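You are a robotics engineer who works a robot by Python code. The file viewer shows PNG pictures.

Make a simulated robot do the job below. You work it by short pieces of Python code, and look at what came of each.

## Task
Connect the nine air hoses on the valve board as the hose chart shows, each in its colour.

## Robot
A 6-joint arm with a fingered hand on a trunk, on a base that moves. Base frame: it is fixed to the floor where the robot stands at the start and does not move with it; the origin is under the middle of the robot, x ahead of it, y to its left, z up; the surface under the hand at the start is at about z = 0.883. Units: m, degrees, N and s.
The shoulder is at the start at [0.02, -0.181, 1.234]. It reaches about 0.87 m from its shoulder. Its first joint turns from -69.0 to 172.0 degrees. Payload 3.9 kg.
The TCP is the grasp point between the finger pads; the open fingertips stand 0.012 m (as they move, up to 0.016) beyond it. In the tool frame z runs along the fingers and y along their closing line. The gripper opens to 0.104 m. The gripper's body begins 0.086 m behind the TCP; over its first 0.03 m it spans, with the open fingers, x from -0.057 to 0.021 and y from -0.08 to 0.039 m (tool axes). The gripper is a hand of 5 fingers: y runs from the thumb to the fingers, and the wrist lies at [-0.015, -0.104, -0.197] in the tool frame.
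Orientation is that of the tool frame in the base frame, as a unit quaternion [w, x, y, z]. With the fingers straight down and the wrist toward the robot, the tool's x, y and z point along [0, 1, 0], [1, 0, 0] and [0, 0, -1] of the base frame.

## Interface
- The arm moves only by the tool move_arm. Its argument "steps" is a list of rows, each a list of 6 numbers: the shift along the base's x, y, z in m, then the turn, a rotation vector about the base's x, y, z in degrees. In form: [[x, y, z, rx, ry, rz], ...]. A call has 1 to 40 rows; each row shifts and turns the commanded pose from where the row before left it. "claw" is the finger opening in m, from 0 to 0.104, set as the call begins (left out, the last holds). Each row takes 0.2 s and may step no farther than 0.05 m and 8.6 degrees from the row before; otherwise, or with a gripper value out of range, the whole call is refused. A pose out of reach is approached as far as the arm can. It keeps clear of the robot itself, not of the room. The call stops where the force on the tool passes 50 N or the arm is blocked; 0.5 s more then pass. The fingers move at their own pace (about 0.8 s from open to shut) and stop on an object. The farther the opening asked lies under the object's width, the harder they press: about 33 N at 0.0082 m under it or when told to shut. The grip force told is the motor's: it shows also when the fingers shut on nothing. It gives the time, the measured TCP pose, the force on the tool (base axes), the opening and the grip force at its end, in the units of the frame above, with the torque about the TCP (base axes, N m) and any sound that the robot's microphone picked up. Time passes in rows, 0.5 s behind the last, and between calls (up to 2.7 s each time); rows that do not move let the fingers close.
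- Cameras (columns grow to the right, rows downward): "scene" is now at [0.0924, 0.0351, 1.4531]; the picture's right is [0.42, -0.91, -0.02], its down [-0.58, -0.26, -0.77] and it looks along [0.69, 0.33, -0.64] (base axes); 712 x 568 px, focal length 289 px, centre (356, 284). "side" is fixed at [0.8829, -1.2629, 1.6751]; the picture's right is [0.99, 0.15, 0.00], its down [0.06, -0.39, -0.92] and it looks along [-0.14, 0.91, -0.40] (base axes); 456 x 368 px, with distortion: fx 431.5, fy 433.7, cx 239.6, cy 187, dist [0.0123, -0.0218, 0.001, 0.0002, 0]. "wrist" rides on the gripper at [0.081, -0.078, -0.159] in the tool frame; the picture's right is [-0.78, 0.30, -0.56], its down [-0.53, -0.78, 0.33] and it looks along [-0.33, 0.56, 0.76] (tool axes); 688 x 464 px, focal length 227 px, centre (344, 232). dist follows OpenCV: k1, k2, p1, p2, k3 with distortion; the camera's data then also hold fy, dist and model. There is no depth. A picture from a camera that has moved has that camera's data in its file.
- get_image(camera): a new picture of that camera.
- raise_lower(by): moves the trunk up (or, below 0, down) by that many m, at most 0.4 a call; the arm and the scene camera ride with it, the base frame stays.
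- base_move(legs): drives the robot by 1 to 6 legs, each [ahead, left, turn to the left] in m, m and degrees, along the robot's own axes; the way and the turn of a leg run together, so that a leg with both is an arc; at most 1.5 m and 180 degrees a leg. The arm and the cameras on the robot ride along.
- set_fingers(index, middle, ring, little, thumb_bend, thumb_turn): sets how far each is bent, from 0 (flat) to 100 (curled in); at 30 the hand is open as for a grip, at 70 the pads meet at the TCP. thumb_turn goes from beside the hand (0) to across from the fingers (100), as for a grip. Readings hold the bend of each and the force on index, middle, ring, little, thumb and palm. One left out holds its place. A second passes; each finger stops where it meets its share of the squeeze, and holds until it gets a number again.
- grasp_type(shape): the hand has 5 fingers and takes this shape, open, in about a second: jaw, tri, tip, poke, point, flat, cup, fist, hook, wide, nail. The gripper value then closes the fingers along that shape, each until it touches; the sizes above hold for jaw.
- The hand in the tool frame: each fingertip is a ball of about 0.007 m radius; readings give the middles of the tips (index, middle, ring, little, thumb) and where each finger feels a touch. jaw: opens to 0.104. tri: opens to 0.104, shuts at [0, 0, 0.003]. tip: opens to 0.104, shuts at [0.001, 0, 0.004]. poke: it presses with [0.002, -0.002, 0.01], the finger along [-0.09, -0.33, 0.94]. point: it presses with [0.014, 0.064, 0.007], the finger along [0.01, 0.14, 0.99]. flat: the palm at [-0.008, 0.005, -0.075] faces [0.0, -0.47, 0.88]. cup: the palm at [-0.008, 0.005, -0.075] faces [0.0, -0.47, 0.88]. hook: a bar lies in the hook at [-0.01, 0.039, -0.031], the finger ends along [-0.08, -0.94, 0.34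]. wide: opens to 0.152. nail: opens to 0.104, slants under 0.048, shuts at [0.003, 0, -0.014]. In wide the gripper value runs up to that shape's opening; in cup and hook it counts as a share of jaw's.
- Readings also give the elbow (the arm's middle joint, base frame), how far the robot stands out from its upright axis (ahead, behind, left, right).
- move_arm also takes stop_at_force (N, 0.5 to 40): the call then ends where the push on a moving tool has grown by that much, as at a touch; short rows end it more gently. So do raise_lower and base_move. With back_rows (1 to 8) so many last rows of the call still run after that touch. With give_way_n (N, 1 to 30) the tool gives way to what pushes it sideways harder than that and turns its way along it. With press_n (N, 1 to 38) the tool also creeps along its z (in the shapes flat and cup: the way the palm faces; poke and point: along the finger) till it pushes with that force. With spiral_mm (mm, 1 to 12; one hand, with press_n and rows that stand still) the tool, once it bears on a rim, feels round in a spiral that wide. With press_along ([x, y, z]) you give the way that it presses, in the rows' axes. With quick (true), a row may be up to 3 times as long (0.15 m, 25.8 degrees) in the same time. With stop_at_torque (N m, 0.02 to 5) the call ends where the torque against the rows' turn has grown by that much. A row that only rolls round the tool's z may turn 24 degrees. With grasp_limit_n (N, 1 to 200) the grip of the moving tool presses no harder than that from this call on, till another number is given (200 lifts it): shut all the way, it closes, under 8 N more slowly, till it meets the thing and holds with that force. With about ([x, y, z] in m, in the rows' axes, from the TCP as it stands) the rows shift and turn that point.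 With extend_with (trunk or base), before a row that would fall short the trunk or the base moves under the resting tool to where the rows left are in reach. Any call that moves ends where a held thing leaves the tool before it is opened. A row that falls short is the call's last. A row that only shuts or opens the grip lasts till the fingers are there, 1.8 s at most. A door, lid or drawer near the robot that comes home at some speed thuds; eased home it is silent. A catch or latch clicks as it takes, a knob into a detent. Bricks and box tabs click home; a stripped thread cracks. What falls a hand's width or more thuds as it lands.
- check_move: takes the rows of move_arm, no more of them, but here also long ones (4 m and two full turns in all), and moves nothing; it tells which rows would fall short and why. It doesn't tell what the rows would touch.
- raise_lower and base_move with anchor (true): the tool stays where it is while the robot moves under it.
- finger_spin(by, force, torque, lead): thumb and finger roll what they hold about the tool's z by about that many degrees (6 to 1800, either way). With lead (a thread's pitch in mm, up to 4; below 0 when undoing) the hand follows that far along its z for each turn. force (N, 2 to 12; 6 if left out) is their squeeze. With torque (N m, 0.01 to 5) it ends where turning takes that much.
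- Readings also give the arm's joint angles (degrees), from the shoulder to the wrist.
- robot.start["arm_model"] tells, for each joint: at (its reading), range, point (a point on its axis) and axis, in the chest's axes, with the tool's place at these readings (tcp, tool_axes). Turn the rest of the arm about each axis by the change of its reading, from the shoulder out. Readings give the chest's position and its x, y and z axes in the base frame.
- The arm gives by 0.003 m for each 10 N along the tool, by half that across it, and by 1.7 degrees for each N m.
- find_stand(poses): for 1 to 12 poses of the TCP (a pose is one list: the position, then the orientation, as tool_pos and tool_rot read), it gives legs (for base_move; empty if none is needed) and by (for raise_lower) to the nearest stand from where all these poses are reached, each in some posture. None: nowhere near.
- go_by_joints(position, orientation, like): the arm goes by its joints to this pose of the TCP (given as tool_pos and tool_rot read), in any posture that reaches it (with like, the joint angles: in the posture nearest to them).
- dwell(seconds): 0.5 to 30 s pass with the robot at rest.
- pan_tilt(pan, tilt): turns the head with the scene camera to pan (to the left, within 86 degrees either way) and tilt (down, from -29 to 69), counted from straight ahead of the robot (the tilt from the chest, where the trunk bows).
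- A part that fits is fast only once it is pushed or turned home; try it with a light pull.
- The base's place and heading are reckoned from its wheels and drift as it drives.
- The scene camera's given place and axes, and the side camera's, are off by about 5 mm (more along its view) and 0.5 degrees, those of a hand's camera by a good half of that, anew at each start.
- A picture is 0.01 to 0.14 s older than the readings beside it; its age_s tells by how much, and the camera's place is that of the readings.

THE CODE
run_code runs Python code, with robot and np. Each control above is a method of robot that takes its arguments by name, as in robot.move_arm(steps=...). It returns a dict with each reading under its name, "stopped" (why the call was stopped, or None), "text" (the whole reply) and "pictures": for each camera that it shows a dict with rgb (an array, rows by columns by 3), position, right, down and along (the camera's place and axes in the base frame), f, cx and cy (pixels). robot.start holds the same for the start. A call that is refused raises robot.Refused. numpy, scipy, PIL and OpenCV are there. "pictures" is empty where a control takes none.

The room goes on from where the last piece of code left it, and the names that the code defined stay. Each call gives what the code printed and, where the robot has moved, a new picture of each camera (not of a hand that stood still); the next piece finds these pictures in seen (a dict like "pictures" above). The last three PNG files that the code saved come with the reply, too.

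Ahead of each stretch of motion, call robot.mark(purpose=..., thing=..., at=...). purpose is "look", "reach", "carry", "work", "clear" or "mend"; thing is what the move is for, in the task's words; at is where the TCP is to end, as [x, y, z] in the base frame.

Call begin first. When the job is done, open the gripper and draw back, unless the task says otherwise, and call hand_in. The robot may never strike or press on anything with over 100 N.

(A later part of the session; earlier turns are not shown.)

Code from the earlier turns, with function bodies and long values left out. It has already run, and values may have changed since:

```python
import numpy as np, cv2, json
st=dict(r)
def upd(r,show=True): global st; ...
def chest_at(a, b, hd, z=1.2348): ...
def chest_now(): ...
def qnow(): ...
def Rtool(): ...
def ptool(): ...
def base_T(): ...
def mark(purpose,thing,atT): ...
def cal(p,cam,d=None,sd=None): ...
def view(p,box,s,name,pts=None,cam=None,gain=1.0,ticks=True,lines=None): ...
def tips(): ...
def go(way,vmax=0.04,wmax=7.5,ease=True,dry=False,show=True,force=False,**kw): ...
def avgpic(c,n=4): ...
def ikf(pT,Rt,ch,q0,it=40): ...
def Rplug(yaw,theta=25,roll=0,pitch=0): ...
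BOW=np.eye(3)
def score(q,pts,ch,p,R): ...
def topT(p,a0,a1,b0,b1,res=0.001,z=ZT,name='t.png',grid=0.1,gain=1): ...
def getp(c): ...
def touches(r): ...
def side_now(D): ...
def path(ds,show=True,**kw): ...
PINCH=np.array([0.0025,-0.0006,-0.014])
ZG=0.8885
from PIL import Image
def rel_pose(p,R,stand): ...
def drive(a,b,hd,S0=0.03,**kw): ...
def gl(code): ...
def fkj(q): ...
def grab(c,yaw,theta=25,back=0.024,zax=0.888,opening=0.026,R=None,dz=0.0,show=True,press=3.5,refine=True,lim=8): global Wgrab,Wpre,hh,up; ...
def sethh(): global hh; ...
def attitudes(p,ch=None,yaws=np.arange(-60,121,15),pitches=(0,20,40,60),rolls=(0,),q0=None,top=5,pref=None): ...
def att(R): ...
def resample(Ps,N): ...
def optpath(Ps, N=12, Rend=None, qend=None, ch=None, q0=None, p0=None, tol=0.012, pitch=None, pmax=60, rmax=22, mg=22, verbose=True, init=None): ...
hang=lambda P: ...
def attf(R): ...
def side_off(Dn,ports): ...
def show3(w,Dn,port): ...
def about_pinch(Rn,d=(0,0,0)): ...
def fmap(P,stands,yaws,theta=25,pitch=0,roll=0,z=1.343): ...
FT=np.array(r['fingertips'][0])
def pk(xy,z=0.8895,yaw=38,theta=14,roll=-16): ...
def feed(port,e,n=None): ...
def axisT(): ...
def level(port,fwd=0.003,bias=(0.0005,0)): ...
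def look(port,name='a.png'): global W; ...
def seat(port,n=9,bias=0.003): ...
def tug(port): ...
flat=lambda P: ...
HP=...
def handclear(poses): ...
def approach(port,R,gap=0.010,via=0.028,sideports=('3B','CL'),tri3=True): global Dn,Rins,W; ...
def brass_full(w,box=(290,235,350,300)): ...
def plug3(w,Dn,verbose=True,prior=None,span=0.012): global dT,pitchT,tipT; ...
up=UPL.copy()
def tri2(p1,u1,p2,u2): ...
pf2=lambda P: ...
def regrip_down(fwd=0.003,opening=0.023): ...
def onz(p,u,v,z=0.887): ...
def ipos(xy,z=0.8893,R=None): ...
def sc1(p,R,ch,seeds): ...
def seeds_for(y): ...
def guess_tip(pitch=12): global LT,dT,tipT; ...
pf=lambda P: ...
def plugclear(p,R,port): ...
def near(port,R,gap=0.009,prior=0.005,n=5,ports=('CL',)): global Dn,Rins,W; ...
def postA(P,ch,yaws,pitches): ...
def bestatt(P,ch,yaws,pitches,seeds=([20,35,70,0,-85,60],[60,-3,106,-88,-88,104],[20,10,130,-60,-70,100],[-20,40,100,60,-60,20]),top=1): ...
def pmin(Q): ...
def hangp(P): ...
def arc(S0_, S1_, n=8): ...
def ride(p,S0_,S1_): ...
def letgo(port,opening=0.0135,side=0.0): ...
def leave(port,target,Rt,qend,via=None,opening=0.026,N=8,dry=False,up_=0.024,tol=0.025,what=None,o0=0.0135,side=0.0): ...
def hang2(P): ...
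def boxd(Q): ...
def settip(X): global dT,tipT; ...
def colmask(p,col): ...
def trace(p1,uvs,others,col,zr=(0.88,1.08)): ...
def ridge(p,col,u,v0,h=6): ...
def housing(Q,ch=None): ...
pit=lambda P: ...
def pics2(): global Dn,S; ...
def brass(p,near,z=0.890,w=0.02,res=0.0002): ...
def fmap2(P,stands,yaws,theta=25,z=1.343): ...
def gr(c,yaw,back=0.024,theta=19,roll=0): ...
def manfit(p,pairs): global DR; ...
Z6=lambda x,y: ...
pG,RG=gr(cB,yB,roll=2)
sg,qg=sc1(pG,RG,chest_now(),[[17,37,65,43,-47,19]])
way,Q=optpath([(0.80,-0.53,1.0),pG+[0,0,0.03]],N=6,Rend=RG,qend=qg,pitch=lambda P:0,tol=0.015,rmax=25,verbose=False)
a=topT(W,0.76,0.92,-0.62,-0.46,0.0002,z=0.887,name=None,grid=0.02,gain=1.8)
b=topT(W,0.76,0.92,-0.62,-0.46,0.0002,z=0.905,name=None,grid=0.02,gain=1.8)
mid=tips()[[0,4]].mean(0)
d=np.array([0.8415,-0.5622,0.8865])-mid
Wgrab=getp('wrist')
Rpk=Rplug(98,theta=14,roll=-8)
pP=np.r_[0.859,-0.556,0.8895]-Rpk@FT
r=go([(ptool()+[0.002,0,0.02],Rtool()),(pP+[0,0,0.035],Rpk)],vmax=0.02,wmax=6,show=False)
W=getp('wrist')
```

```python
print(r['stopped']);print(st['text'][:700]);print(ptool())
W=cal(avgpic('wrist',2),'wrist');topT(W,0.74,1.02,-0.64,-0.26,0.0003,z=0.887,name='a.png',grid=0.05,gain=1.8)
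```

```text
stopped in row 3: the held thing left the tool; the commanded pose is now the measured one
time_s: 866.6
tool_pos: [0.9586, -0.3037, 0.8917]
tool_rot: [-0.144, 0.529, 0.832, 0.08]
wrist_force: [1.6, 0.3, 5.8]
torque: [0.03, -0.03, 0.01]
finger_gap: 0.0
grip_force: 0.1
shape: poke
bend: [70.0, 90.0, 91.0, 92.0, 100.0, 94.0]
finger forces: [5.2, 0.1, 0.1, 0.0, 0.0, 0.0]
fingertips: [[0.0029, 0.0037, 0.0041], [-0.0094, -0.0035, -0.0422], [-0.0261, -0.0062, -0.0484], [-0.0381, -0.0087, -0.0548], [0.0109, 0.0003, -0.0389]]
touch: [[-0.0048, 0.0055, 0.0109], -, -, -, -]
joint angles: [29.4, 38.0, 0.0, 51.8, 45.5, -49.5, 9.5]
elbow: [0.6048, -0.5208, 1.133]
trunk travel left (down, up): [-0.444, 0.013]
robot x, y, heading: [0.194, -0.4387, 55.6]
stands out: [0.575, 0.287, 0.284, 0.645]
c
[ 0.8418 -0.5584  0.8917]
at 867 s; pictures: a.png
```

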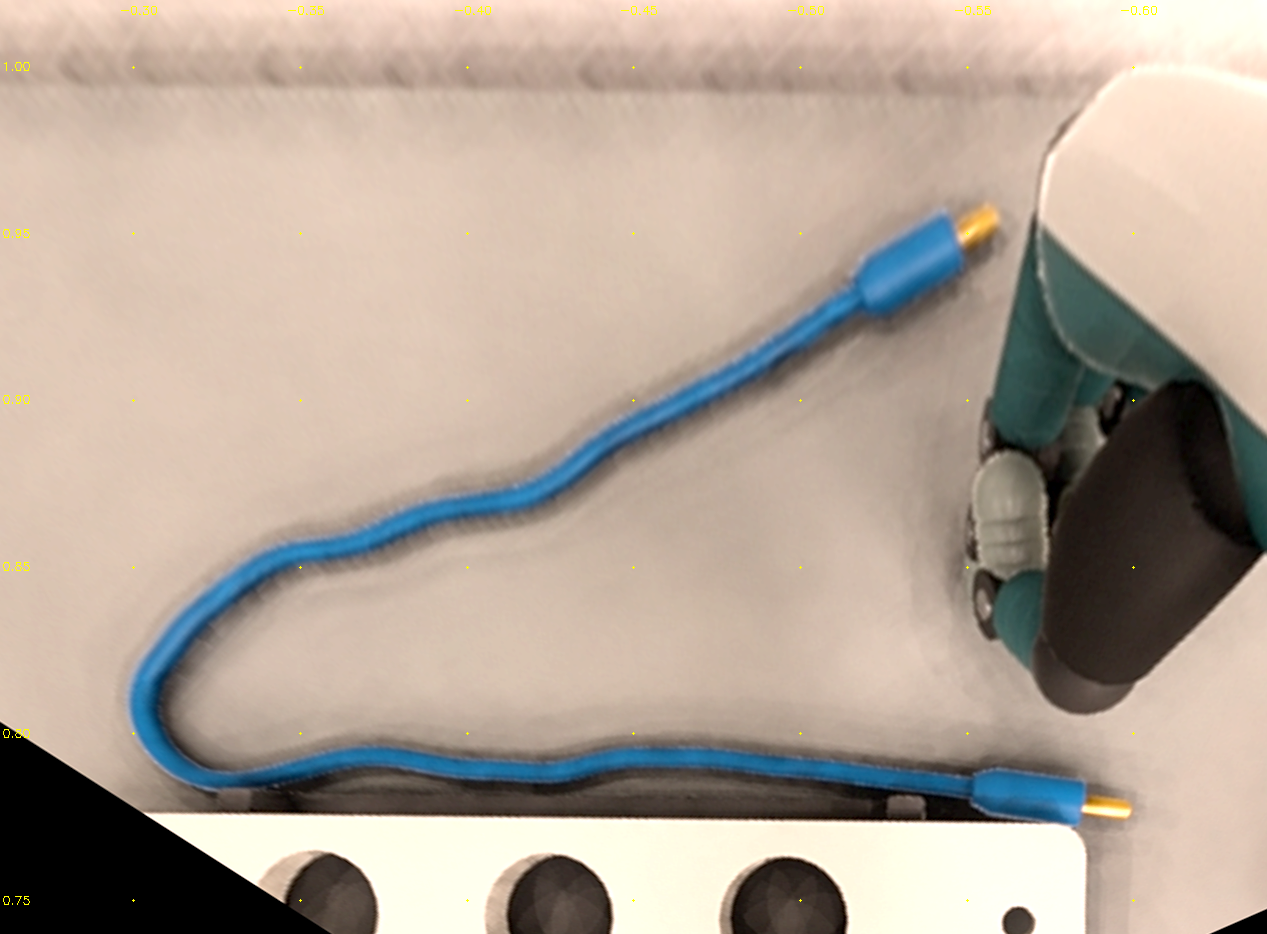

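```python
HPK=np.array([[0.003,0.004,0.011],[0.003,0.022,-0.012],[0.003,0.041,-0.045],[-0.045,0.041,-0.05],[0.02,0.039,-0.086],[-0.057,0.039,-0.086]])
for xy in [(0.932,-0.497),(0.915,-0.47)]:
  for y,th,ro in [(92,14,-8),(80,14,-16),(70,14,-16),(80,22,-20),(100,14,-20)]:
    R=Rplug(y,theta=th,roll=ro);p=np.r_[xy,0.8895]-R@FT;s,q=sc1(p,R,chest_now(),[qnow()]);print(xy,y,th,ro,np.round(s),None if q is None else q.round(),(p+HPK@R.T)[:,0].max().round(3))
for a_ in (0.85,0.865,0.88): print(a_,sc1(*gr((a_+0.004,-0.575),-75),chest_now(),[qnow()]))
```

```text
(0.932, -0.497) 92 14 -8 -99 None 0.965
(0.932, -0.497) 80 14 -16 -99 None 0.952
(0.932, -0.497) 70 14 -16 -99 None 0.949
(0.932, -0.497) 80 22 -20 -99 None 0.948
(0.932, -0.497) 100 14 -20 -99 None 0.963
(0.915, -0.47) 92 14 -8 -99 None 0.948
(0.915, -0.47) 80 14 -16 -99 None 0.935
(0.915, -0.47) 70 14 -16 -99 None 0.932
(0.915, -0.47) 80 22 -20 -99 None 0.931
(0.915, -0.47) 100 14 -20 -99 None 0.946
0.85 (np.float64(13.527568885079248), array([ 40.4044,  35.7975,  33.5276,  51.6321, -46.201 ,  -9.6336]))
0.865 (-99, None)
0.88 (-99, None)
at 867 s; pictures: none, as the robot has not moved
```

```python
import inspect
print(st.keys())
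print(ptool(), qnow(), base_T())
```

```text
dict_keys(['stopped', 'text', 'time_s', 'tool_pos', 'tool_rot', 'wrist_force', 'torque', 'finger_gap', 'grip_force', 'shape', 'bend', 'finger forces', 'fingertips', 'touch', 'joint angles', 'elbow', 'trunk travel left (down, up)', 'robot x, y, heading', 'stands out', 'chest position', 'chest axes', 'head pan, tilt', 'pictures'])
[ 0.8418 -0.5584  0.8917] [ 29.4  38.   51.8  45.5 -49.5   9.5] (np.float64(0.06902279846350894), np.float64(-0.48322082947011213), np.float64(40.03079228347274))
at 867 s; pictures: none, as the robot has not moved
```

```python
S=cal(avgpic('scene',3),'scene');W=cal(avgpic('wrist',2),'wrist')
Image.fromarray(S['rgb']).resize((1424,1136),Image.BICUBIC).save('a.png')
Image.fromarray(W['rgb']).resize((1376,928),Image.BICUBIC).save('b.png')
topT(S,0.62,1.04,-0.72,-0.2,0.0005,z=0.885,name='c.png',grid=0.05,gain=1.3);
```

```text
at 867 s; pictures: a.png, b.png, c.png
```

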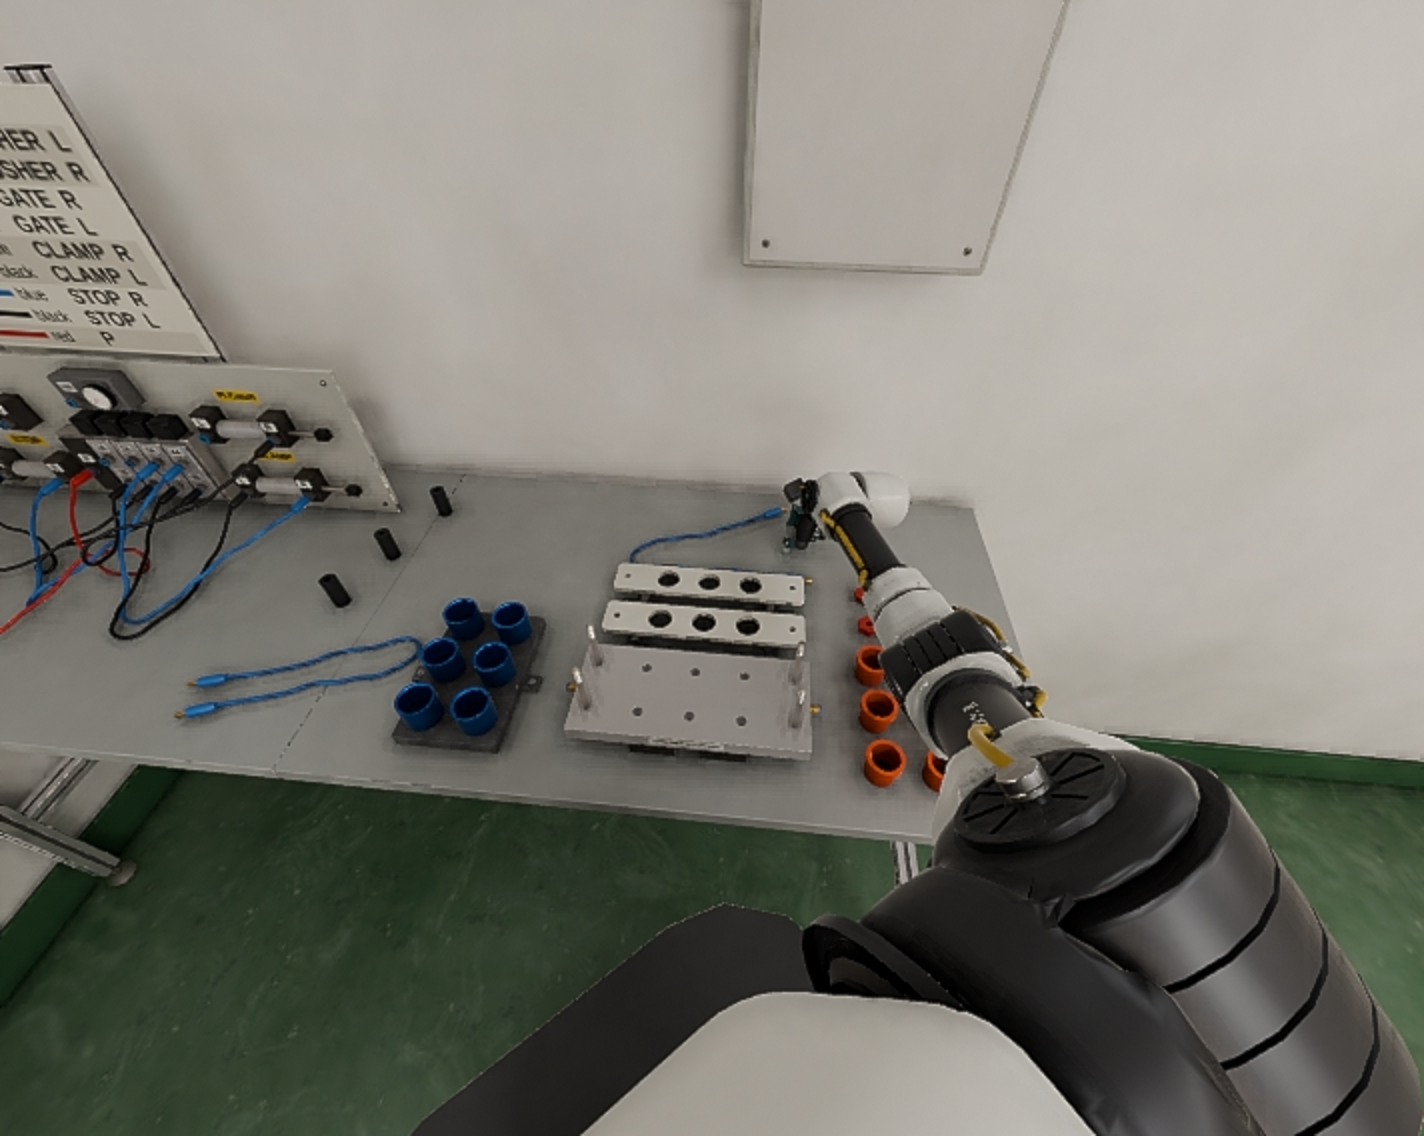

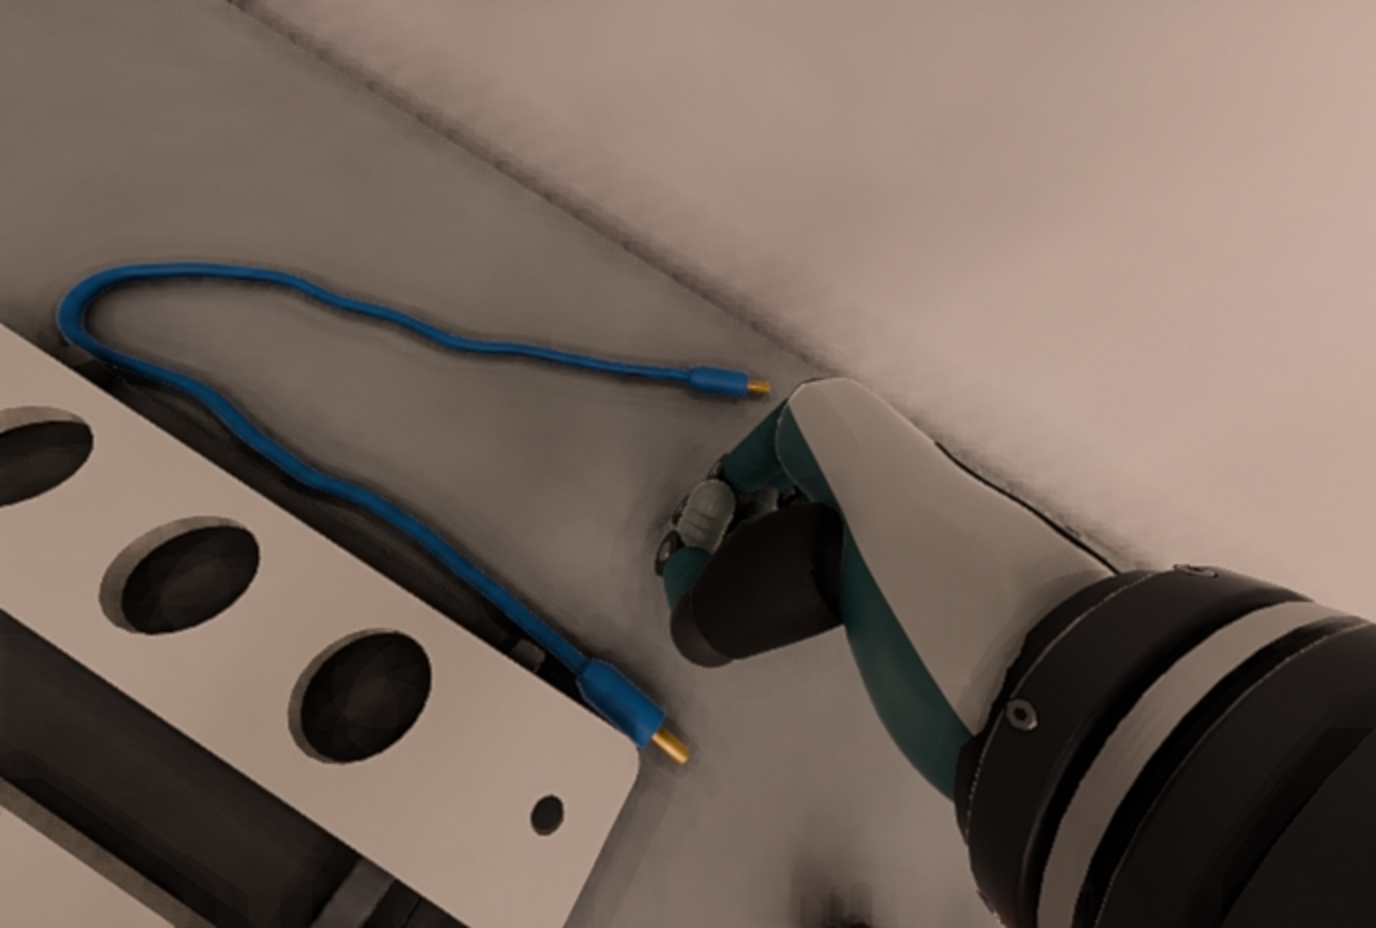

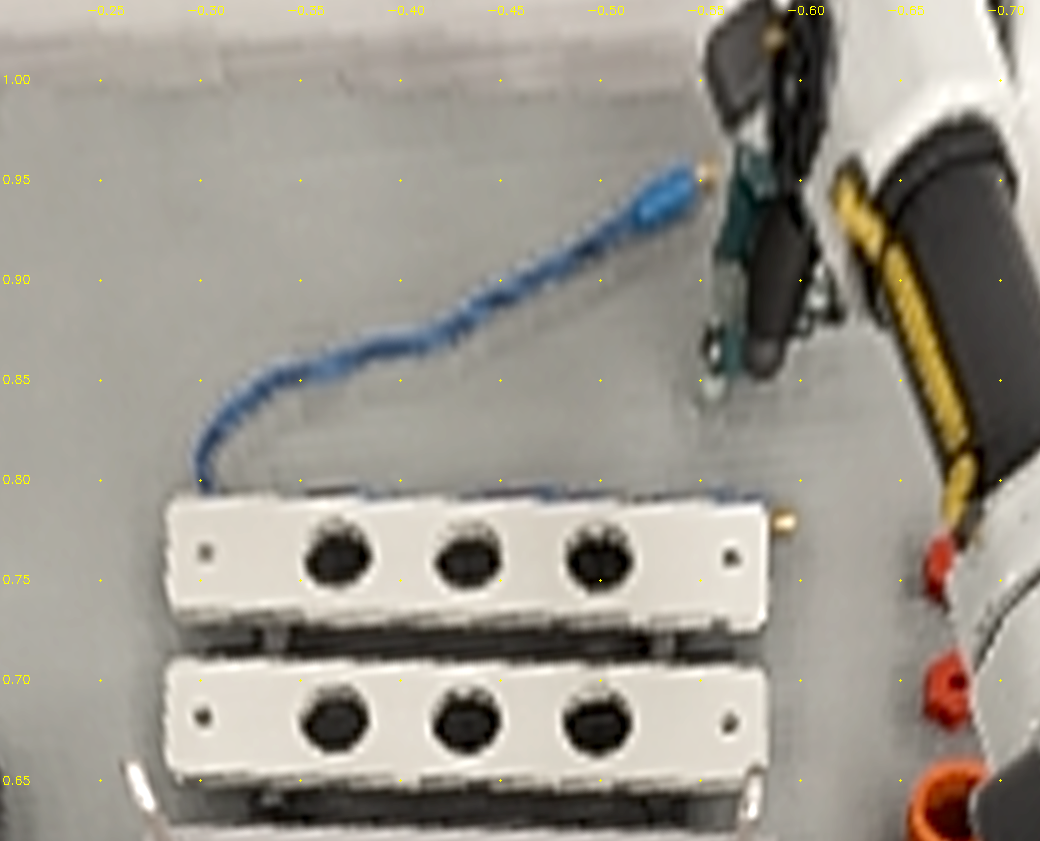

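```python
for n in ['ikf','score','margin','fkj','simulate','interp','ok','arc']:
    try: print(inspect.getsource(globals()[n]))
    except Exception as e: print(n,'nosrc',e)
print(st['trunk travel left (down, up)'],st['stands out'],BOW,chest_now(),HP.shape,PINCH,FT,ZG,up)
print(robot.start['arm_model'])
```

```text
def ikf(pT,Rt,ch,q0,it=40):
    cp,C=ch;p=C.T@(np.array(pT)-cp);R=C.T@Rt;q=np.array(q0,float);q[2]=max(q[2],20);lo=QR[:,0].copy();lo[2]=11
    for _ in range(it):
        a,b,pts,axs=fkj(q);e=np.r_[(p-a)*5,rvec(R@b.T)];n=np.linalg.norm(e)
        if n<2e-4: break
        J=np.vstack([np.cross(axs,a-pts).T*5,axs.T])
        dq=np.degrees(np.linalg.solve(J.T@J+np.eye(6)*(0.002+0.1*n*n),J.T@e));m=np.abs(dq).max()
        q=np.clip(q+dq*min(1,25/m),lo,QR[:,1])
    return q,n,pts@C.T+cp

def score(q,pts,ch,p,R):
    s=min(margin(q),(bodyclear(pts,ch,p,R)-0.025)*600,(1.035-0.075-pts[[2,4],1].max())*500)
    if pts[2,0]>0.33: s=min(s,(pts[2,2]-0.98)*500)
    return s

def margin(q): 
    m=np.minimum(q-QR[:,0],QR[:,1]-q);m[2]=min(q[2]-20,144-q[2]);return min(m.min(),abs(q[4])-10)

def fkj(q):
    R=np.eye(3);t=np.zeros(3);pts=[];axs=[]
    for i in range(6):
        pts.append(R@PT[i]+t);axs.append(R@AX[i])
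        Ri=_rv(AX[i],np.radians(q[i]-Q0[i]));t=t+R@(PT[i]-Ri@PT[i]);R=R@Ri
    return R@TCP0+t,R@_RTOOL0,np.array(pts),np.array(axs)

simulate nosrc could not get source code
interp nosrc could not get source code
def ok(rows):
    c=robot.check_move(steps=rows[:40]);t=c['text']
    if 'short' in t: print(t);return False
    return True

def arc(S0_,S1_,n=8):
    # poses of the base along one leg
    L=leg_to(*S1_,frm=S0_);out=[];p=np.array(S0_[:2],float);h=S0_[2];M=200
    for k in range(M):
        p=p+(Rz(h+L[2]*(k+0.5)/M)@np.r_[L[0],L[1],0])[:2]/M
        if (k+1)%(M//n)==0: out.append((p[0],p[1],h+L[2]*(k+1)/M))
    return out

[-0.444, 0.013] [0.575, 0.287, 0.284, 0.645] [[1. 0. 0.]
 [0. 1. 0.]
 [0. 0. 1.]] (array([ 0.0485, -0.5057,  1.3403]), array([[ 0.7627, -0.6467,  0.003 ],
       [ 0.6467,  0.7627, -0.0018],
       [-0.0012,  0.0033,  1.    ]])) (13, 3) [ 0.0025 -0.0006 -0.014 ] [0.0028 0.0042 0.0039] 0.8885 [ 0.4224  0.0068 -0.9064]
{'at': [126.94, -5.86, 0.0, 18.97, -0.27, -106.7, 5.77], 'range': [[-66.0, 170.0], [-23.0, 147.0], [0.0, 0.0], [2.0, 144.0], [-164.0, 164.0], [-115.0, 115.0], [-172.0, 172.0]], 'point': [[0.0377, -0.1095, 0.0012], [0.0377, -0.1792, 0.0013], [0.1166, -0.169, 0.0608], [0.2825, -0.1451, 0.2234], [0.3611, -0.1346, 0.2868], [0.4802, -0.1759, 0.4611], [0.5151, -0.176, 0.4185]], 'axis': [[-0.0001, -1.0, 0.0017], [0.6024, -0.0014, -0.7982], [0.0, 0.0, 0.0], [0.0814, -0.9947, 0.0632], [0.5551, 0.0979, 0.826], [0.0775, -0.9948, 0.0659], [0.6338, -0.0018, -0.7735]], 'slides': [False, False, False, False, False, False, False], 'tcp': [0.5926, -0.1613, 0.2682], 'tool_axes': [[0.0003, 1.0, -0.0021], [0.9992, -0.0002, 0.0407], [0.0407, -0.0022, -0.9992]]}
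at 867 s; pictures: none, as the robot has not moved
```

```python
c=np.array([0.952,-0.553]);res=[]
seeds=([29,38,52,45,-50,10],[10,55,60,80,-75,-20],[20,50,40,60,-50,0])
for th in (19,25):
  for roll in (0,-6,-12):
    p,R=gr(c,-57,back=0.024,theta=th,roll=roll);best=[]
    for z in (1.1,1.17,1.24,1.343):
      bb=(-99,)
      for a in (0.11,):
        for b in (-0.56,-0.52,-0.48,-0.44):
          for h in (30,42,55,70,85):
            s,q=sc1(p,R,chest_at(a,b,h,z),seeds[:2])
            if q is not None and s>bb[0]: bb=(round(s,1),a,b,h,z,q.round().astype(int).tolist())
      best.append(bb)
    print(th,roll,best)
```

```text
19 0 [(np.float64(23.3), 0.11, -0.44, 55, 1.1, [39, 70, 43, 79, -75, -17]), (np.float64(24.3), 0.11, -0.56, 55, 1.17, [43, 55, 44, 63, -68, -11]), (np.float64(23.8), 0.11, -0.56, 70, 1.24, [-5, 76, 44, 114, -45, -18]), (-99,)]
19 -6 [(np.float64(32.1), 0.11, -0.44, 55, 1.1, [17, 79, 52, 101, -60, -16]), (np.float64(33.2), 0.11, -0.52, 55, 1.17, [26, 64, 53, 81, -58, -12]), (np.float64(24.3), 0.11, -0.56, 70, 1.24, [-18, 80, 47, 134, -34, -28]), (-99,)]
19 -12 [(np.float64(34.7), 0.11, -0.48, 55, 1.1, [4, 83, 61, 111, -45, -14]), (np.float64(37.1), 0.11, -0.52, 55, 1.17, [16, 68, 59, 91, -47, -13]), (np.float64(27.4), 0.11, -0.56, 55, 1.24, [27, 55, 47, 80, -47, -21]), (-99,)]
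25 0 [(np.float64(20.4), 0.11, -0.52, 55, 1.1, [49, 62, 42, 70, -77, -12]), (np.float64(22.4), 0.11, -0.56, 70, 1.17, [-18, 88, 42, 140, -48, -23]), (np.float64(6.5), 0.11, -0.56, 70, 1.24, [18, 70, 26, 104, -57, -28]), (-99,)]
25 -6 [(np.float64(22.7), 0.11, -0.48, 55, 1.1, [31, 71, 48, 91, -67, -15]), (np.float64(25.5), 0.11, -0.56, 55, 1.17, [37, 58, 45, 77, -62, -14]), (np.float64(16.4), 0.11, -0.56, 70, 1.24, [-2, 74, 36, 127, -46, -32]), (-99,)]
25 -12 [(np.float64(29.6), 0.11, -0.48, 55, 1.1, [16, 77, 54, 108, -55, -18]), (np.float64(32.0), 0.11, -0.56, 55, 1.17, [28, 61, 52, 87, -53, -15]), (np.float64(18.2), 0.11, -0.56, 70, 1.24, [-11, 76, 38, 145, -40, -43]), (-99,)]
at 867 s; pictures: none, as the robot has not moved
```

```python
print(HP.round(3))
for th,roll in ((19,0),(19,-6),(19,-12),(25,-6)):
    p,R=gr(c,-57,back=0.024,theta=th,roll=roll)
    print(th,roll,p.round(3),handclear([(p,R)])[0])
p,R=gr(c,-57,back=0.024,theta=19,roll=-5)
for z in (1.17,1.2,1.235):
  for b in (-0.58,-0.55,-0.52,-0.49):
    row=[]
    for h in (45,52,60,68):
        ch=chest_at(0.11,b,h,z);q,e,pts=ikf(p,R,ch,[29,50,45,65,-60,-10])
        row.append('%s'%('.' if e>2e-3 else (round(score(q,pts,ch,p,R)),q.round().astype(int).tolist(),pts[2].round(2).tolist()),))
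    print(z,b,*row)
```

```text
[[ 0.006  0.062 -0.045]
 [ 0.018  0.045 -0.05 ]
 [ 0.02   0.04  -0.095]
 [-0.02   0.045 -0.1  ]
 [-0.058  0.04  -0.05 ]
 [-0.058  0.035 -0.1  ]
 [-0.05   0.03  -0.035]
 [-0.03   0.035 -0.025]
 [ 0.    -0.052 -0.015]
 [ 0.024 -0.06  -0.08 ]
 [ 0.01   0.015 -0.008]
 [ 0.01  -0.018 -0.008]
 [-0.05  -0.06  -0.11 ]]
19 0 [ 0.938 -0.531  0.874] hand a<=1.015 (end 1.015) z>=0.885 b<=-0.504 | cam a<=0.867
19 -6 [ 0.939 -0.53   0.875] hand a<=1.010 (end 1.010) z>=0.883 b<=-0.506 | cam a<=0.852
19 -12 [ 0.941 -0.529  0.875] hand a<=1.007 (end 1.007) z>=0.878 b<=-0.509 | cam a<=0.838
25 -6 [ 0.939 -0.529  0.875] hand a<=1.014 (end 1.014) z>=0.883 b<=-0.509 | cam a<=0.862
1.17 -0.58 (11, [61, 38, 31, 50, -63, -20], [0.57, -0.67, 1.07]) (28, [44, 50, 48, 61, -64, -11], [0.57, -0.7, 1.04]) (38, [20, 66, 58, 81, -54, -3], [0.58, -0.74, 1.06]) .
1.17 -0.55 (14, [58, 41, 34, 53, -65, -21], [0.57, -0.66, 1.07]) (29, [40, 53, 49, 66, -64, -12], [0.57, -0.69, 1.04]) (37, [13, 71, 57, 90, -51, -6], [0.58, -0.74, 1.07]) .
1.17 -0.52 (14, [57, 44, 34, 56, -66, -23], [0.57, -0.65, 1.07]) (28, [38, 57, 48, 71, -63, -14], [0.57, -0.68, 1.05]) (36, [7, 76, 56, 100, -49, -11], [0.57, -0.72, 1.09]) .
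1.17 -0.49 (11, [57, 47, 31, 59, -67, -27], [0.57, -0.63, 1.07]) (26, [36, 60, 46, 76, -64, -17], [0.57, -0.67, 1.05]) (32, [2, 79, 52, 111, -48, -18], [0.57, -0.7, 1.11]) .
1.2 -0.58 . (22, [44, 48, 42, 61, -61, -15], [0.57, -0.69, 1.06]) (34, [21, 63, 54, 80, -53, -7], [0.57, -0.73, 1.07]) (23, [-18, 85, 55, 126, -33, -16], [0.6, -0.74, 1.16])
1.2 -0.55 . (23, [41, 51, 43, 66, -61, -17], [0.57, -0.68, 1.07]) (33, [16, 67, 53, 88, -51, -10], [0.57, -0.72, 1.09]) (18, [-27, 89, 50, 146, -34, -29], [0.6, -0.7, 1.18])
1.2 -0.52 . (23, [39, 55, 43, 71, -61, -19], [0.57, -0.67, 1.07]) (31, [11, 71, 51, 96, -50, -15], [0.57, -0.71, 1.1]) (4, [-33, 90, 44, 160, -38, -39], [0.6, -0.67, 1.19])
1.2 -0.49 . (20, [38, 57, 40, 75, -62, -23], [0.57, -0.65, 1.08]) (28, [8, 73, 48, 104, -50, -20], [0.57, -0.69, 1.11]) .
1.235 -0.58 . (10, [50, 46, 30, 61, -57, -24], [0.57, -0.67, 1.11]) (27, [25, 59, 47, 79, -52, -13], [0.57, -0.71, 1.1]) (28, [-5, 75, 51, 111, -38, -15], [0.59, -0.73, 1.15])
1.235 -0.55 . (11, [47, 49, 31, 66, -58, -26], [0.57, -0.66, 1.11]) (26, [21, 63, 46, 85, -51, -17], [0.57, -0.7, 1.11]) (28, [-11, 78, 48, 123, -38, -23], [0.59, -0.71, 1.16])
1.235 -0.52 . (9, [46, 51, 29, 69, -59, -29], [0.57, -0.64, 1.12]) (24, [18, 65, 44, 92, -51, -21], [0.57, -0.68, 1.11]) (23, [-14, 80, 43, 133, -40, -31], [0.59, -0.68, 1.17])
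1.235 -0.49 . . (20, [17, 67, 40, 98, -52, -27], [0.57, -0.66, 1.12]) (17, [-15, 80, 37, 138, -44, -38], [0.59, -0.65, 1.17])
at 867 s; pictures: none, as the robot has not moved
```

```python
stands=[(0.069,-0.483,40),(0.11,-0.52,42),(0.11,-0.50,30),(0.11,-0.46,20),(0.11,-0.46,35),(0.11,-0.56,45),(0.11,-0.60,35),(0.11,-0.52,55)]
fmap([0.885,-0.53,0.875],stands,[-40,-30,-20,-10,0,10,20,30,45])
fmap([0.86,-0.53,0.875],stands[:3],[-40,-30,-20,-10,0,10,20,30,45])
for s_ in stands[:5]:
    row=[]
    for y in (0,20,38,60,80,100):
        p,R=pk((0.934,-0.495),yaw=y);s,q=sc1(p,R,chest_at(*s_,1.343),list(seeds_for(y))+[[29,38,52,45,-50,10]]);row.append(None if q is None else (round(s),q.round().astype(int).tolist()))
    print(s_,row)
```

```text
P [ 0.885 -0.53   0.875] th 25
                     -40 -30 -20 -10   0  10  20  30  45
(0.07, -0.48, 40.0)    .   .   .   .   .   .   .  -7  10
(0.11, -0.52, 42.0)    .   .   .   .   .   .  12  22  31
(0.11, -0.5, 30.0)     .   .   .   .   .   .   .   0  15
(0.11, -0.46, 20.0)    .   .   .   .   .   .   .   .  -8
(0.11, -0.46, 35.0)    .   .   .   .   .   .  10  20  28
(0.11, -0.56, 45.0)    .   .   .   .   .   .   7  19  30
(0.11, -0.6, 35.0)     .   .   .   .   .   .   .   .   0
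(0.11, -0.52, 55.0)    .   .   .   .   9  23  32  39  46
P [ 0.86  -0.53   0.875] th 25
                     -40 -30 -20 -10   0  10  20  30  45
(0.07, -0.48, 40.0)    .   .   .   .   .   .   4  16  26
(0.11, -0.52, 42.0)    .   .   .   .  -7  14  25  33  40
(0.11, -0.5, 30.0)     .   .   .   .   .   .   6  18  27
(0.069, -0.483, 40) [None, None, None, None, None, None]
(0.11, -0.52, 42) [None, None, None, (6, [41, 17, 26, -45, -39, 96]), (19, [34, 22, 39, -19, -29, 63]), (17, [34, 27, 43, 26, -27, 13])]
(0.11, -0.5, 30) [None, None, None, None, None, None]
(0.11, -0.46, 20) [None, None, None, None, None, None]
(0.11, -0.46, 35) [None, None, None, (3, [44, 16, 23, -47, -34, 93]), (15, [38, 20, 35, -14, -25, 53]), (15, [41, 26, 35, 37, -27, -5])]
at 867 s; pictures: none, as the robot has not moved
```

```python
Dn=side_now(avgpic('side',2));Image.fromarray(Dn['rgb']).resize((1368,1104),Image.BICUBIC).save('a.png')
im=topT(S,-0.1,0.9,-1.0,0.2,0.001,z=0.0,name=None,grid=0.1,gain=1.6)
im2=topT(S,-0.1,0.9,-1.0,0.2,0.001,z=0.28,name=None,grid=0.1,gain=1.6)
Image.fromarray(im).save('b.png');Image.fromarray(im2).save('c.png')
stands=[(0.11,-0.52,55),(0.10,-0.52,58),(0.10,-0.50,62),(0.10,-0.54,62),(0.09,-0.52,66),(0.10,-0.48,55)]
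fmap([0.885,-0.53,0.875],stands,[-40,-30,-20,-10,0,10,20,30,45])
for s_ in stands:
    row=[]
    for y in (20,38,60,80,100):
        p,R=pk((0.934,-0.495),yaw=y);s,q=sc1(p,R,chest_at(*s_,1.343),list(seeds_for(y))+[[29,38,52,45,-50,10]]);row.append(None if q is None else (round(s),q.round().astype(int).tolist()))
    print(s_,row)
```

```text
P [ 0.885 -0.53   0.875] th 25
                     -40 -30 -20 -10   0  10  20  30  45
(0.11, -0.52, 55.0)    .   .   .   .   9  23  32  39  46
(0.1, -0.52, 58.0)     .   .   .   .   8  23  32  39  45
(0.1, -0.5, 62.0)      .   .   .   0  20  31  39  43  38
(0.1, -0.54, 62.0)     .   .   .   .  10  25  34  41  43
(0.09, -0.52, 66.0)    .   .   .   .  16  29  36  40  35
(0.1, -0.48, 55.0)     .   .   .   .  12  25  34  40  45
(0.11, -0.52, 55) [None, (2, [41, 26, 22, -40, -59, 114]), (28, [22, 31, 48, -25, -49, 95]), (25, [13, 37, 56, -9, -35, 76]), (14, [11, 43, 57, 26, -24, 38])]
(0.1, -0.52, 58) [None, (0, [40, 29, 20, -38, -57, 115]), (27, [20, 35, 47, -22, -49, 96]), (23, [11, 41, 54, -7, -33, 80]), (11, [8, 47, 55, 28, -21, 40])]
(0.1, -0.5, 62) [None, (14, [27, 35, 34, -27, -63, 112]), (34, [9, 42, 54, -15, -51, 101]), (22, [-2, 48, 58, -4, -32, 91]), (5, [-5, 53, 57, 27, -15, 55])]
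(0.1, -0.54, 62) [None, (3, [37, 32, 23, -34, -60, 115]), (29, [16, 38, 49, -20, -51, 99]), (25, [6, 44, 56, -7, -35, 86]), (9, [2, 49, 56, 23, -19, 52])]
(0.09, -0.52, 66) [None, (9, [28, 38, 29, -25, -61, 114]), (32, [7, 44, 52, -12, -50, 104]), (21, [-4, 51, 56, -4, -31, 95]), (3, [-8, 55, 54, 24, -13, 62])]
(0.1, -0.48, 55) [None, (6, [36, 29, 26, -36, -57, 112]), (29, [19, 35, 49, -21, -47, 94]), (21, [10, 41, 55, -4, -31, 76]), (11, [9, 47, 55, 36, -21, 31])]
at 867 s; pictures: a.png, b.png, c.png
```

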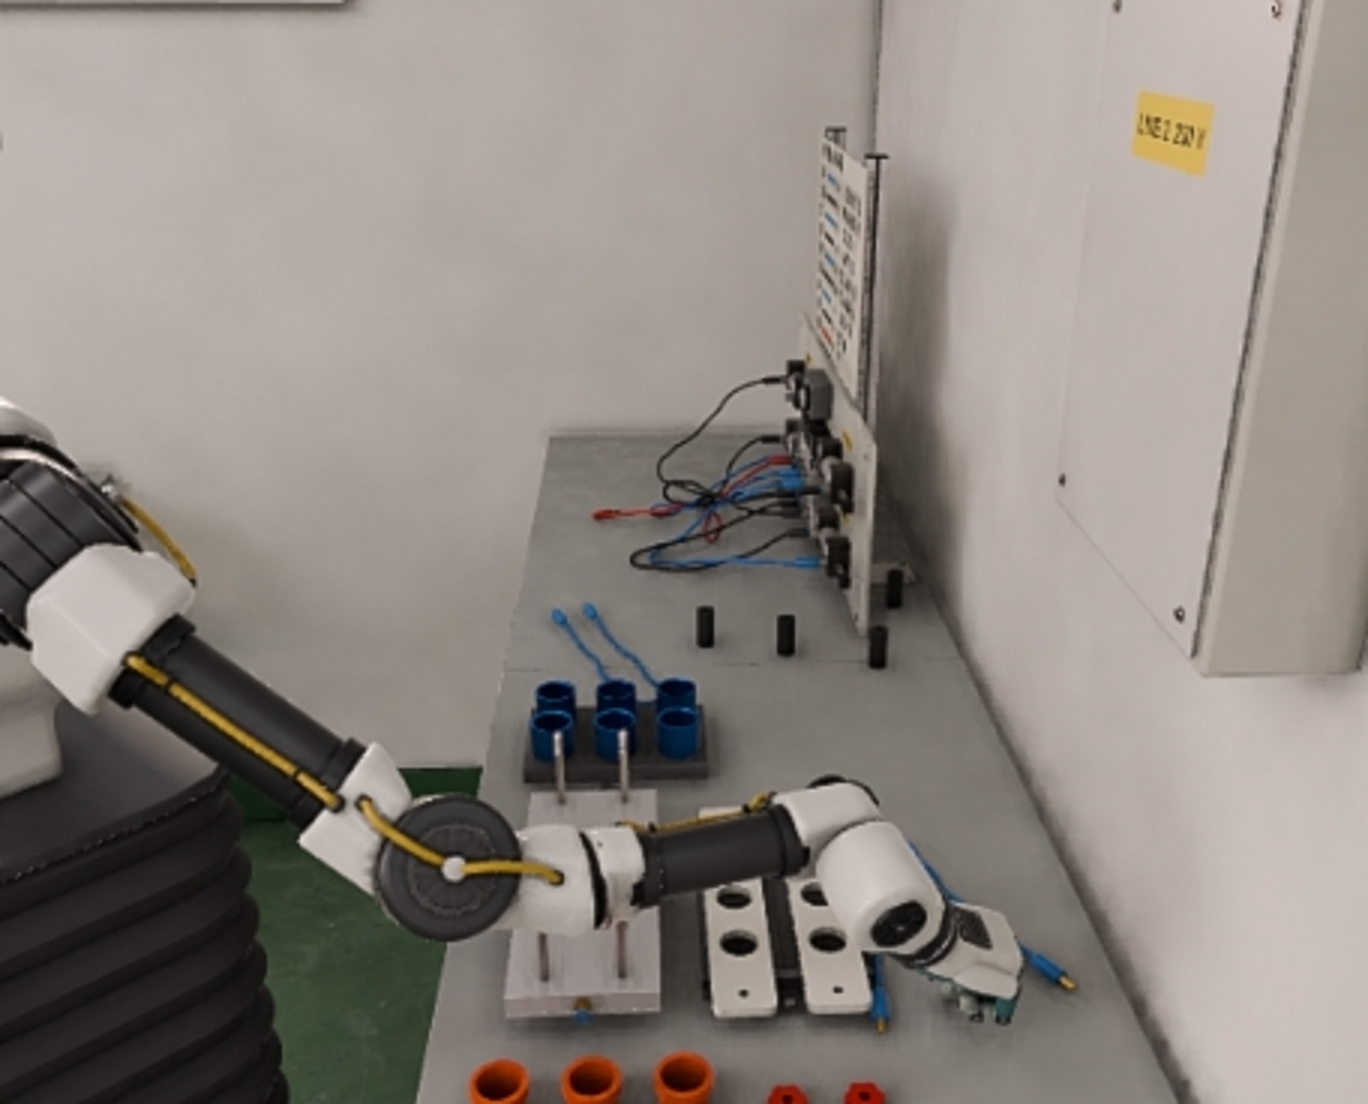

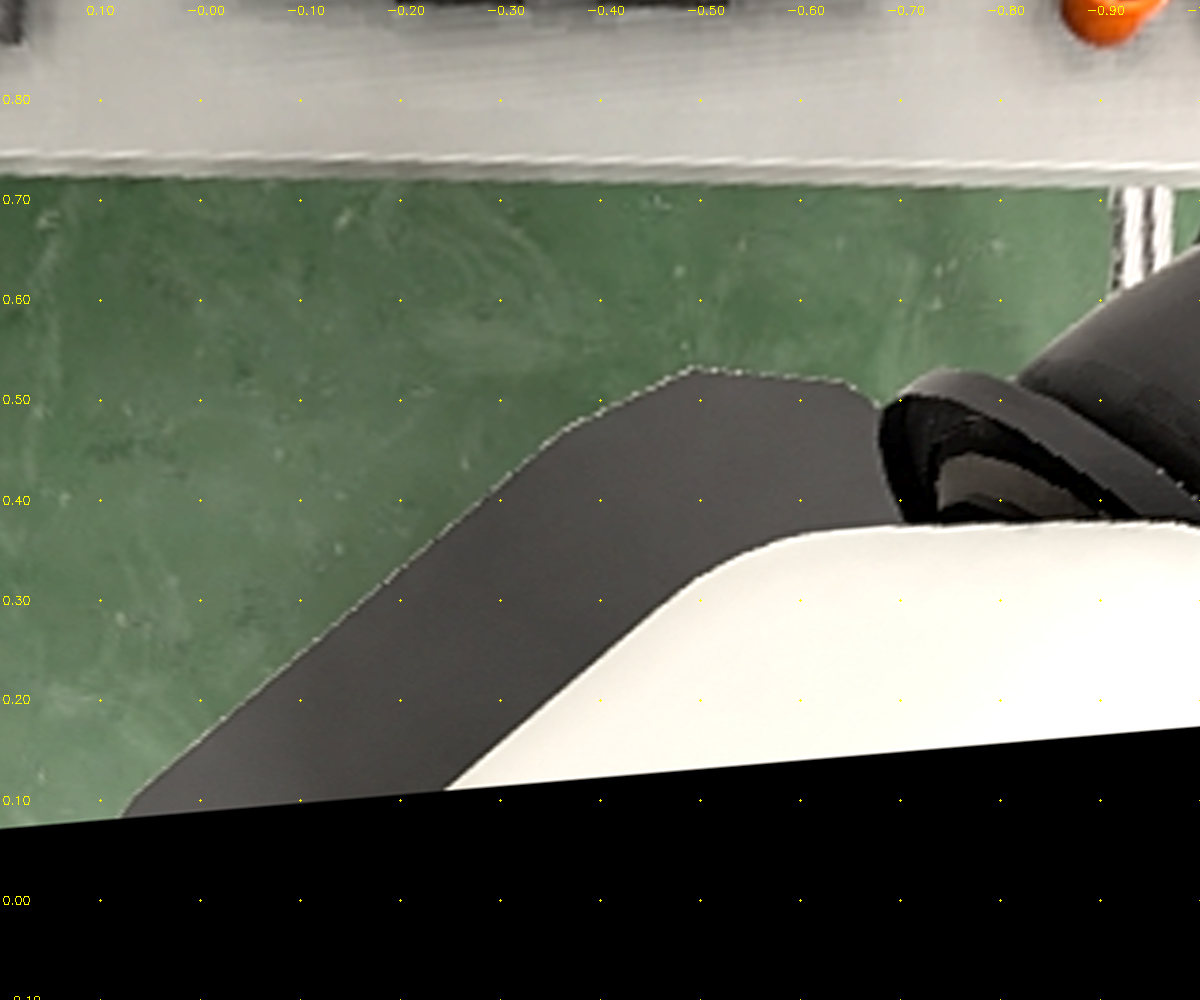

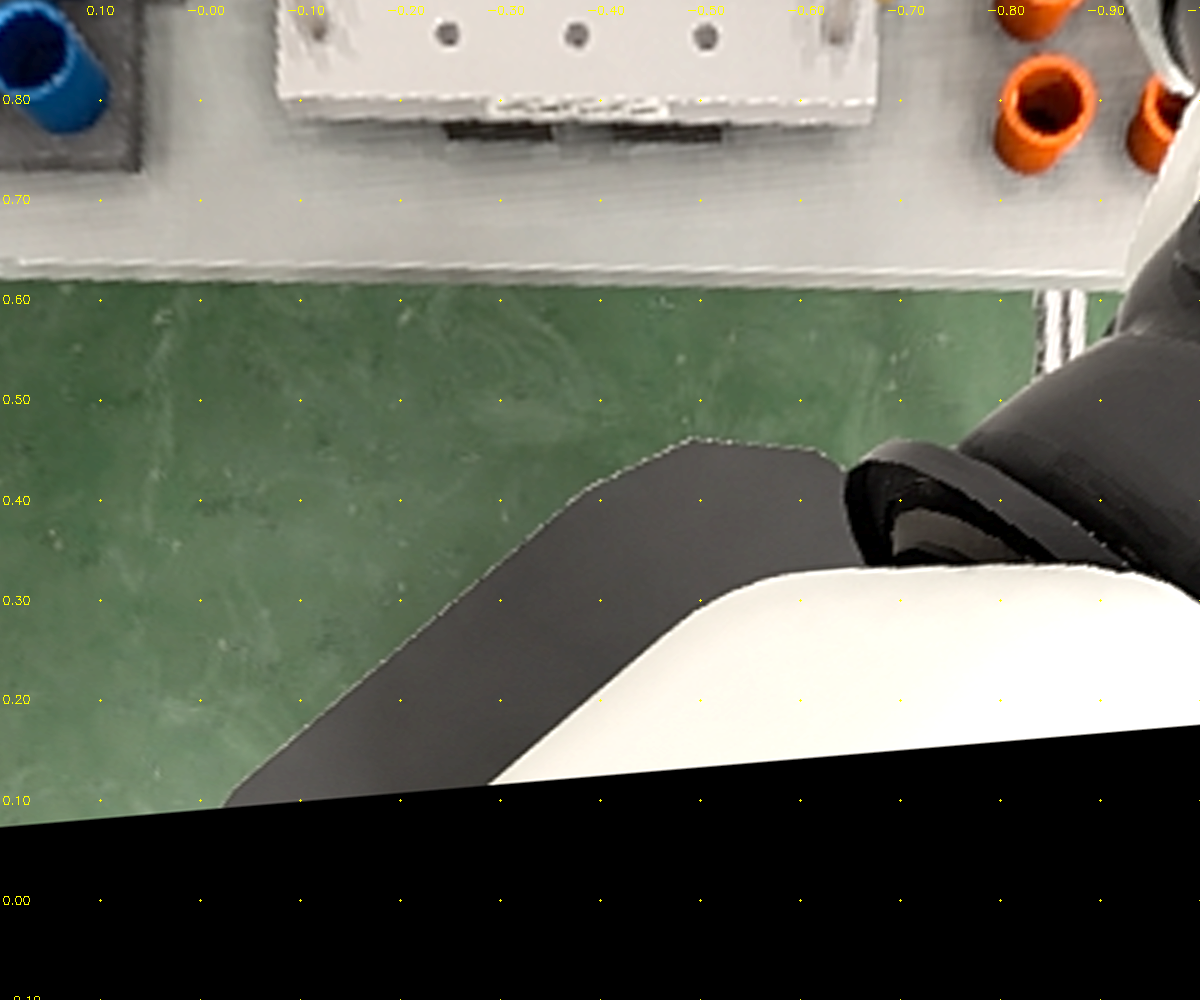

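```python
p1,R1=pk((0.855,-0.535),z=0.935,yaw=75,theta=14,roll=-10)
for s_ in [base_T()]+arc(base_T(),(0.105,-0.50,60),4):
    ch=chest_at(*s_,1.343);q,e,pts=ikf(p1,R1,ch,[30,25,50,-10,-40,70]);print(np.round(s_,3),round(e,4),q.round(),round(score(q,pts,ch,p1,R1)))
print(go([(ptool()+[0,0,0.015],Rtool(),0.01),(p1,R1)],dry=True))
```

```text
[ 0.069 -0.483 40.031] 0.0 [ 21.  30.  69.  -1. -52.  58.] 42
[ 0.077 -0.489 45.023] 0.0001 [ 11.  37.  76.   2. -53.  67.] 43
[ 0.086 -0.493 50.015] 0.0 [ -0.  46.  82.   5. -53.  79.] 43
[ 0.095 -0.497 55.008] 0.0 [-16.  57.  88.   7. -51.  97.] 41
[ 0.105 -0.5   60.   ] 0.0128 [-46.  80.  91.   6. -44. 136.] 20
rows 7 err 0.0 qmin [ 23.  29.  50.  -1. -51.   9.] qmax [ 31.  38.  67.  45. -49.  57.] qend [ 23.  29.  67.  -1. -51.  57.] step 14.0 elbow minz 1.087 wrist max a,b 0.755 -0.562
    hand a<=0.905 (end 0.900) z>=0.905 b<=-0.514 | cam a<=0.772
True
at 867 s; pictures: scene, wrist, side
```

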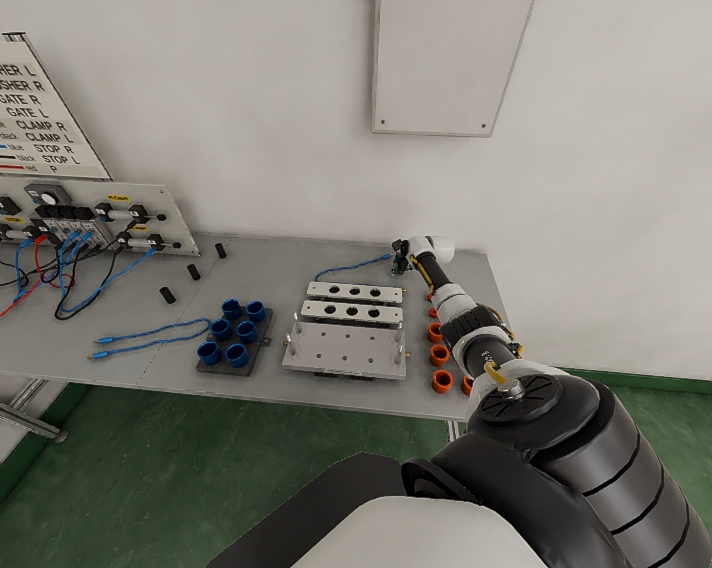

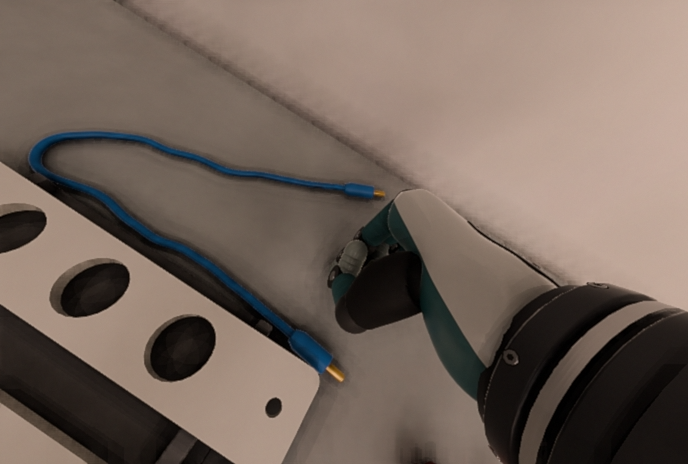

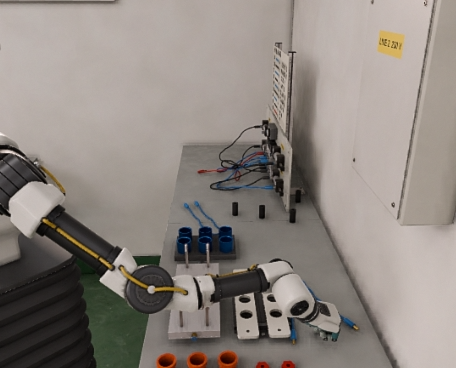

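```python
SG=(0.105,-0.50,56)
p1,R1=pk((0.89,-0.505),z=0.93,yaw=68,theta=14,roll=-14)
for s_ in [base_T()]+arc(base_T(),SG,4):
    ch=chest_at(*s_,1.343);q,e,pts=ikf(p1,R1,ch,[30,25,50,-10,-40,70]);print(np.round(s_,3),round(e,4),q.round(),round(score(q,pts,ch,p1,R1)))
way=[(ptool()+[0,0,0.015],Rtool(),0.01),(p1,R1)]
if go(way,dry=True):
    mark('mend','far blue hose: reach behind its rear leg',p1)
    r=go(way,show=False);print(r['stopped'],ptool())
    if not r['stopped']:
        r=drive(*SG,S0=0.02,anchor=True);print(base_T(),ptool(),tips()[0])
```

```text
[ 0.069 -0.483 40.031] 0.0 [ 32.  23.  51. -19. -45.  69.] 31
[ 0.078 -0.488 44.023] 0.0 [ 25.  27.  59. -16. -49.  72.] 39
[ 0.086 -0.493 48.015] 0.0 [ 18.  32.  66. -13. -52.  77.] 42
[ 0.096 -0.497 52.008] 0.0 [  9.  38.  72.  -9. -55.  83.] 45
[ 0.105 -0.5   56.   ] 0.0 [ -0.  44.  78.  -6. -57.  92.] 47
rows 8 err 0.0 qmin [ 28.  23.  48. -20. -51.   9.] qmax [ 35.  38.  58.  45. -44.  69.] qend [ 35.  23.  48. -20. -44.  69.] step 14.0 elbow minz 1.102 wrist max a,b 0.755 -0.509
    hand a<=0.928 (end 0.928) z>=0.906 b<=-0.474 | cam a<=0.798
None [ 0.8798 -0.5069  0.9277]
t 871.6 stop None T [ 0.8797 -0.5005  0.9288] F [-0.15   -0.1658  0.1   ] M [ 0.0358 -0.0204  0.04  ] gap 0.0 gf 0.1 ff [0.0, 0.0, 0.0, 0.0, 0.0, 0.0] q [0.2, 44.6, 0.0, 78.5, -4.8, -58.1, 91.5]
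drift [  7.3 -10.7] -3.41 n 15 rms 0.16 base [ 0.108 -0.504 56.586]
(np.float64(0.1076366747736562), np.float64(-0.5040572824807641), np.float64(56.58624337713566)) [ 0.8843 -0.5047  0.9288] [ 0.8865 -0.5021  0.9267]
at 872 s; pictures: scene, wrist, side
```

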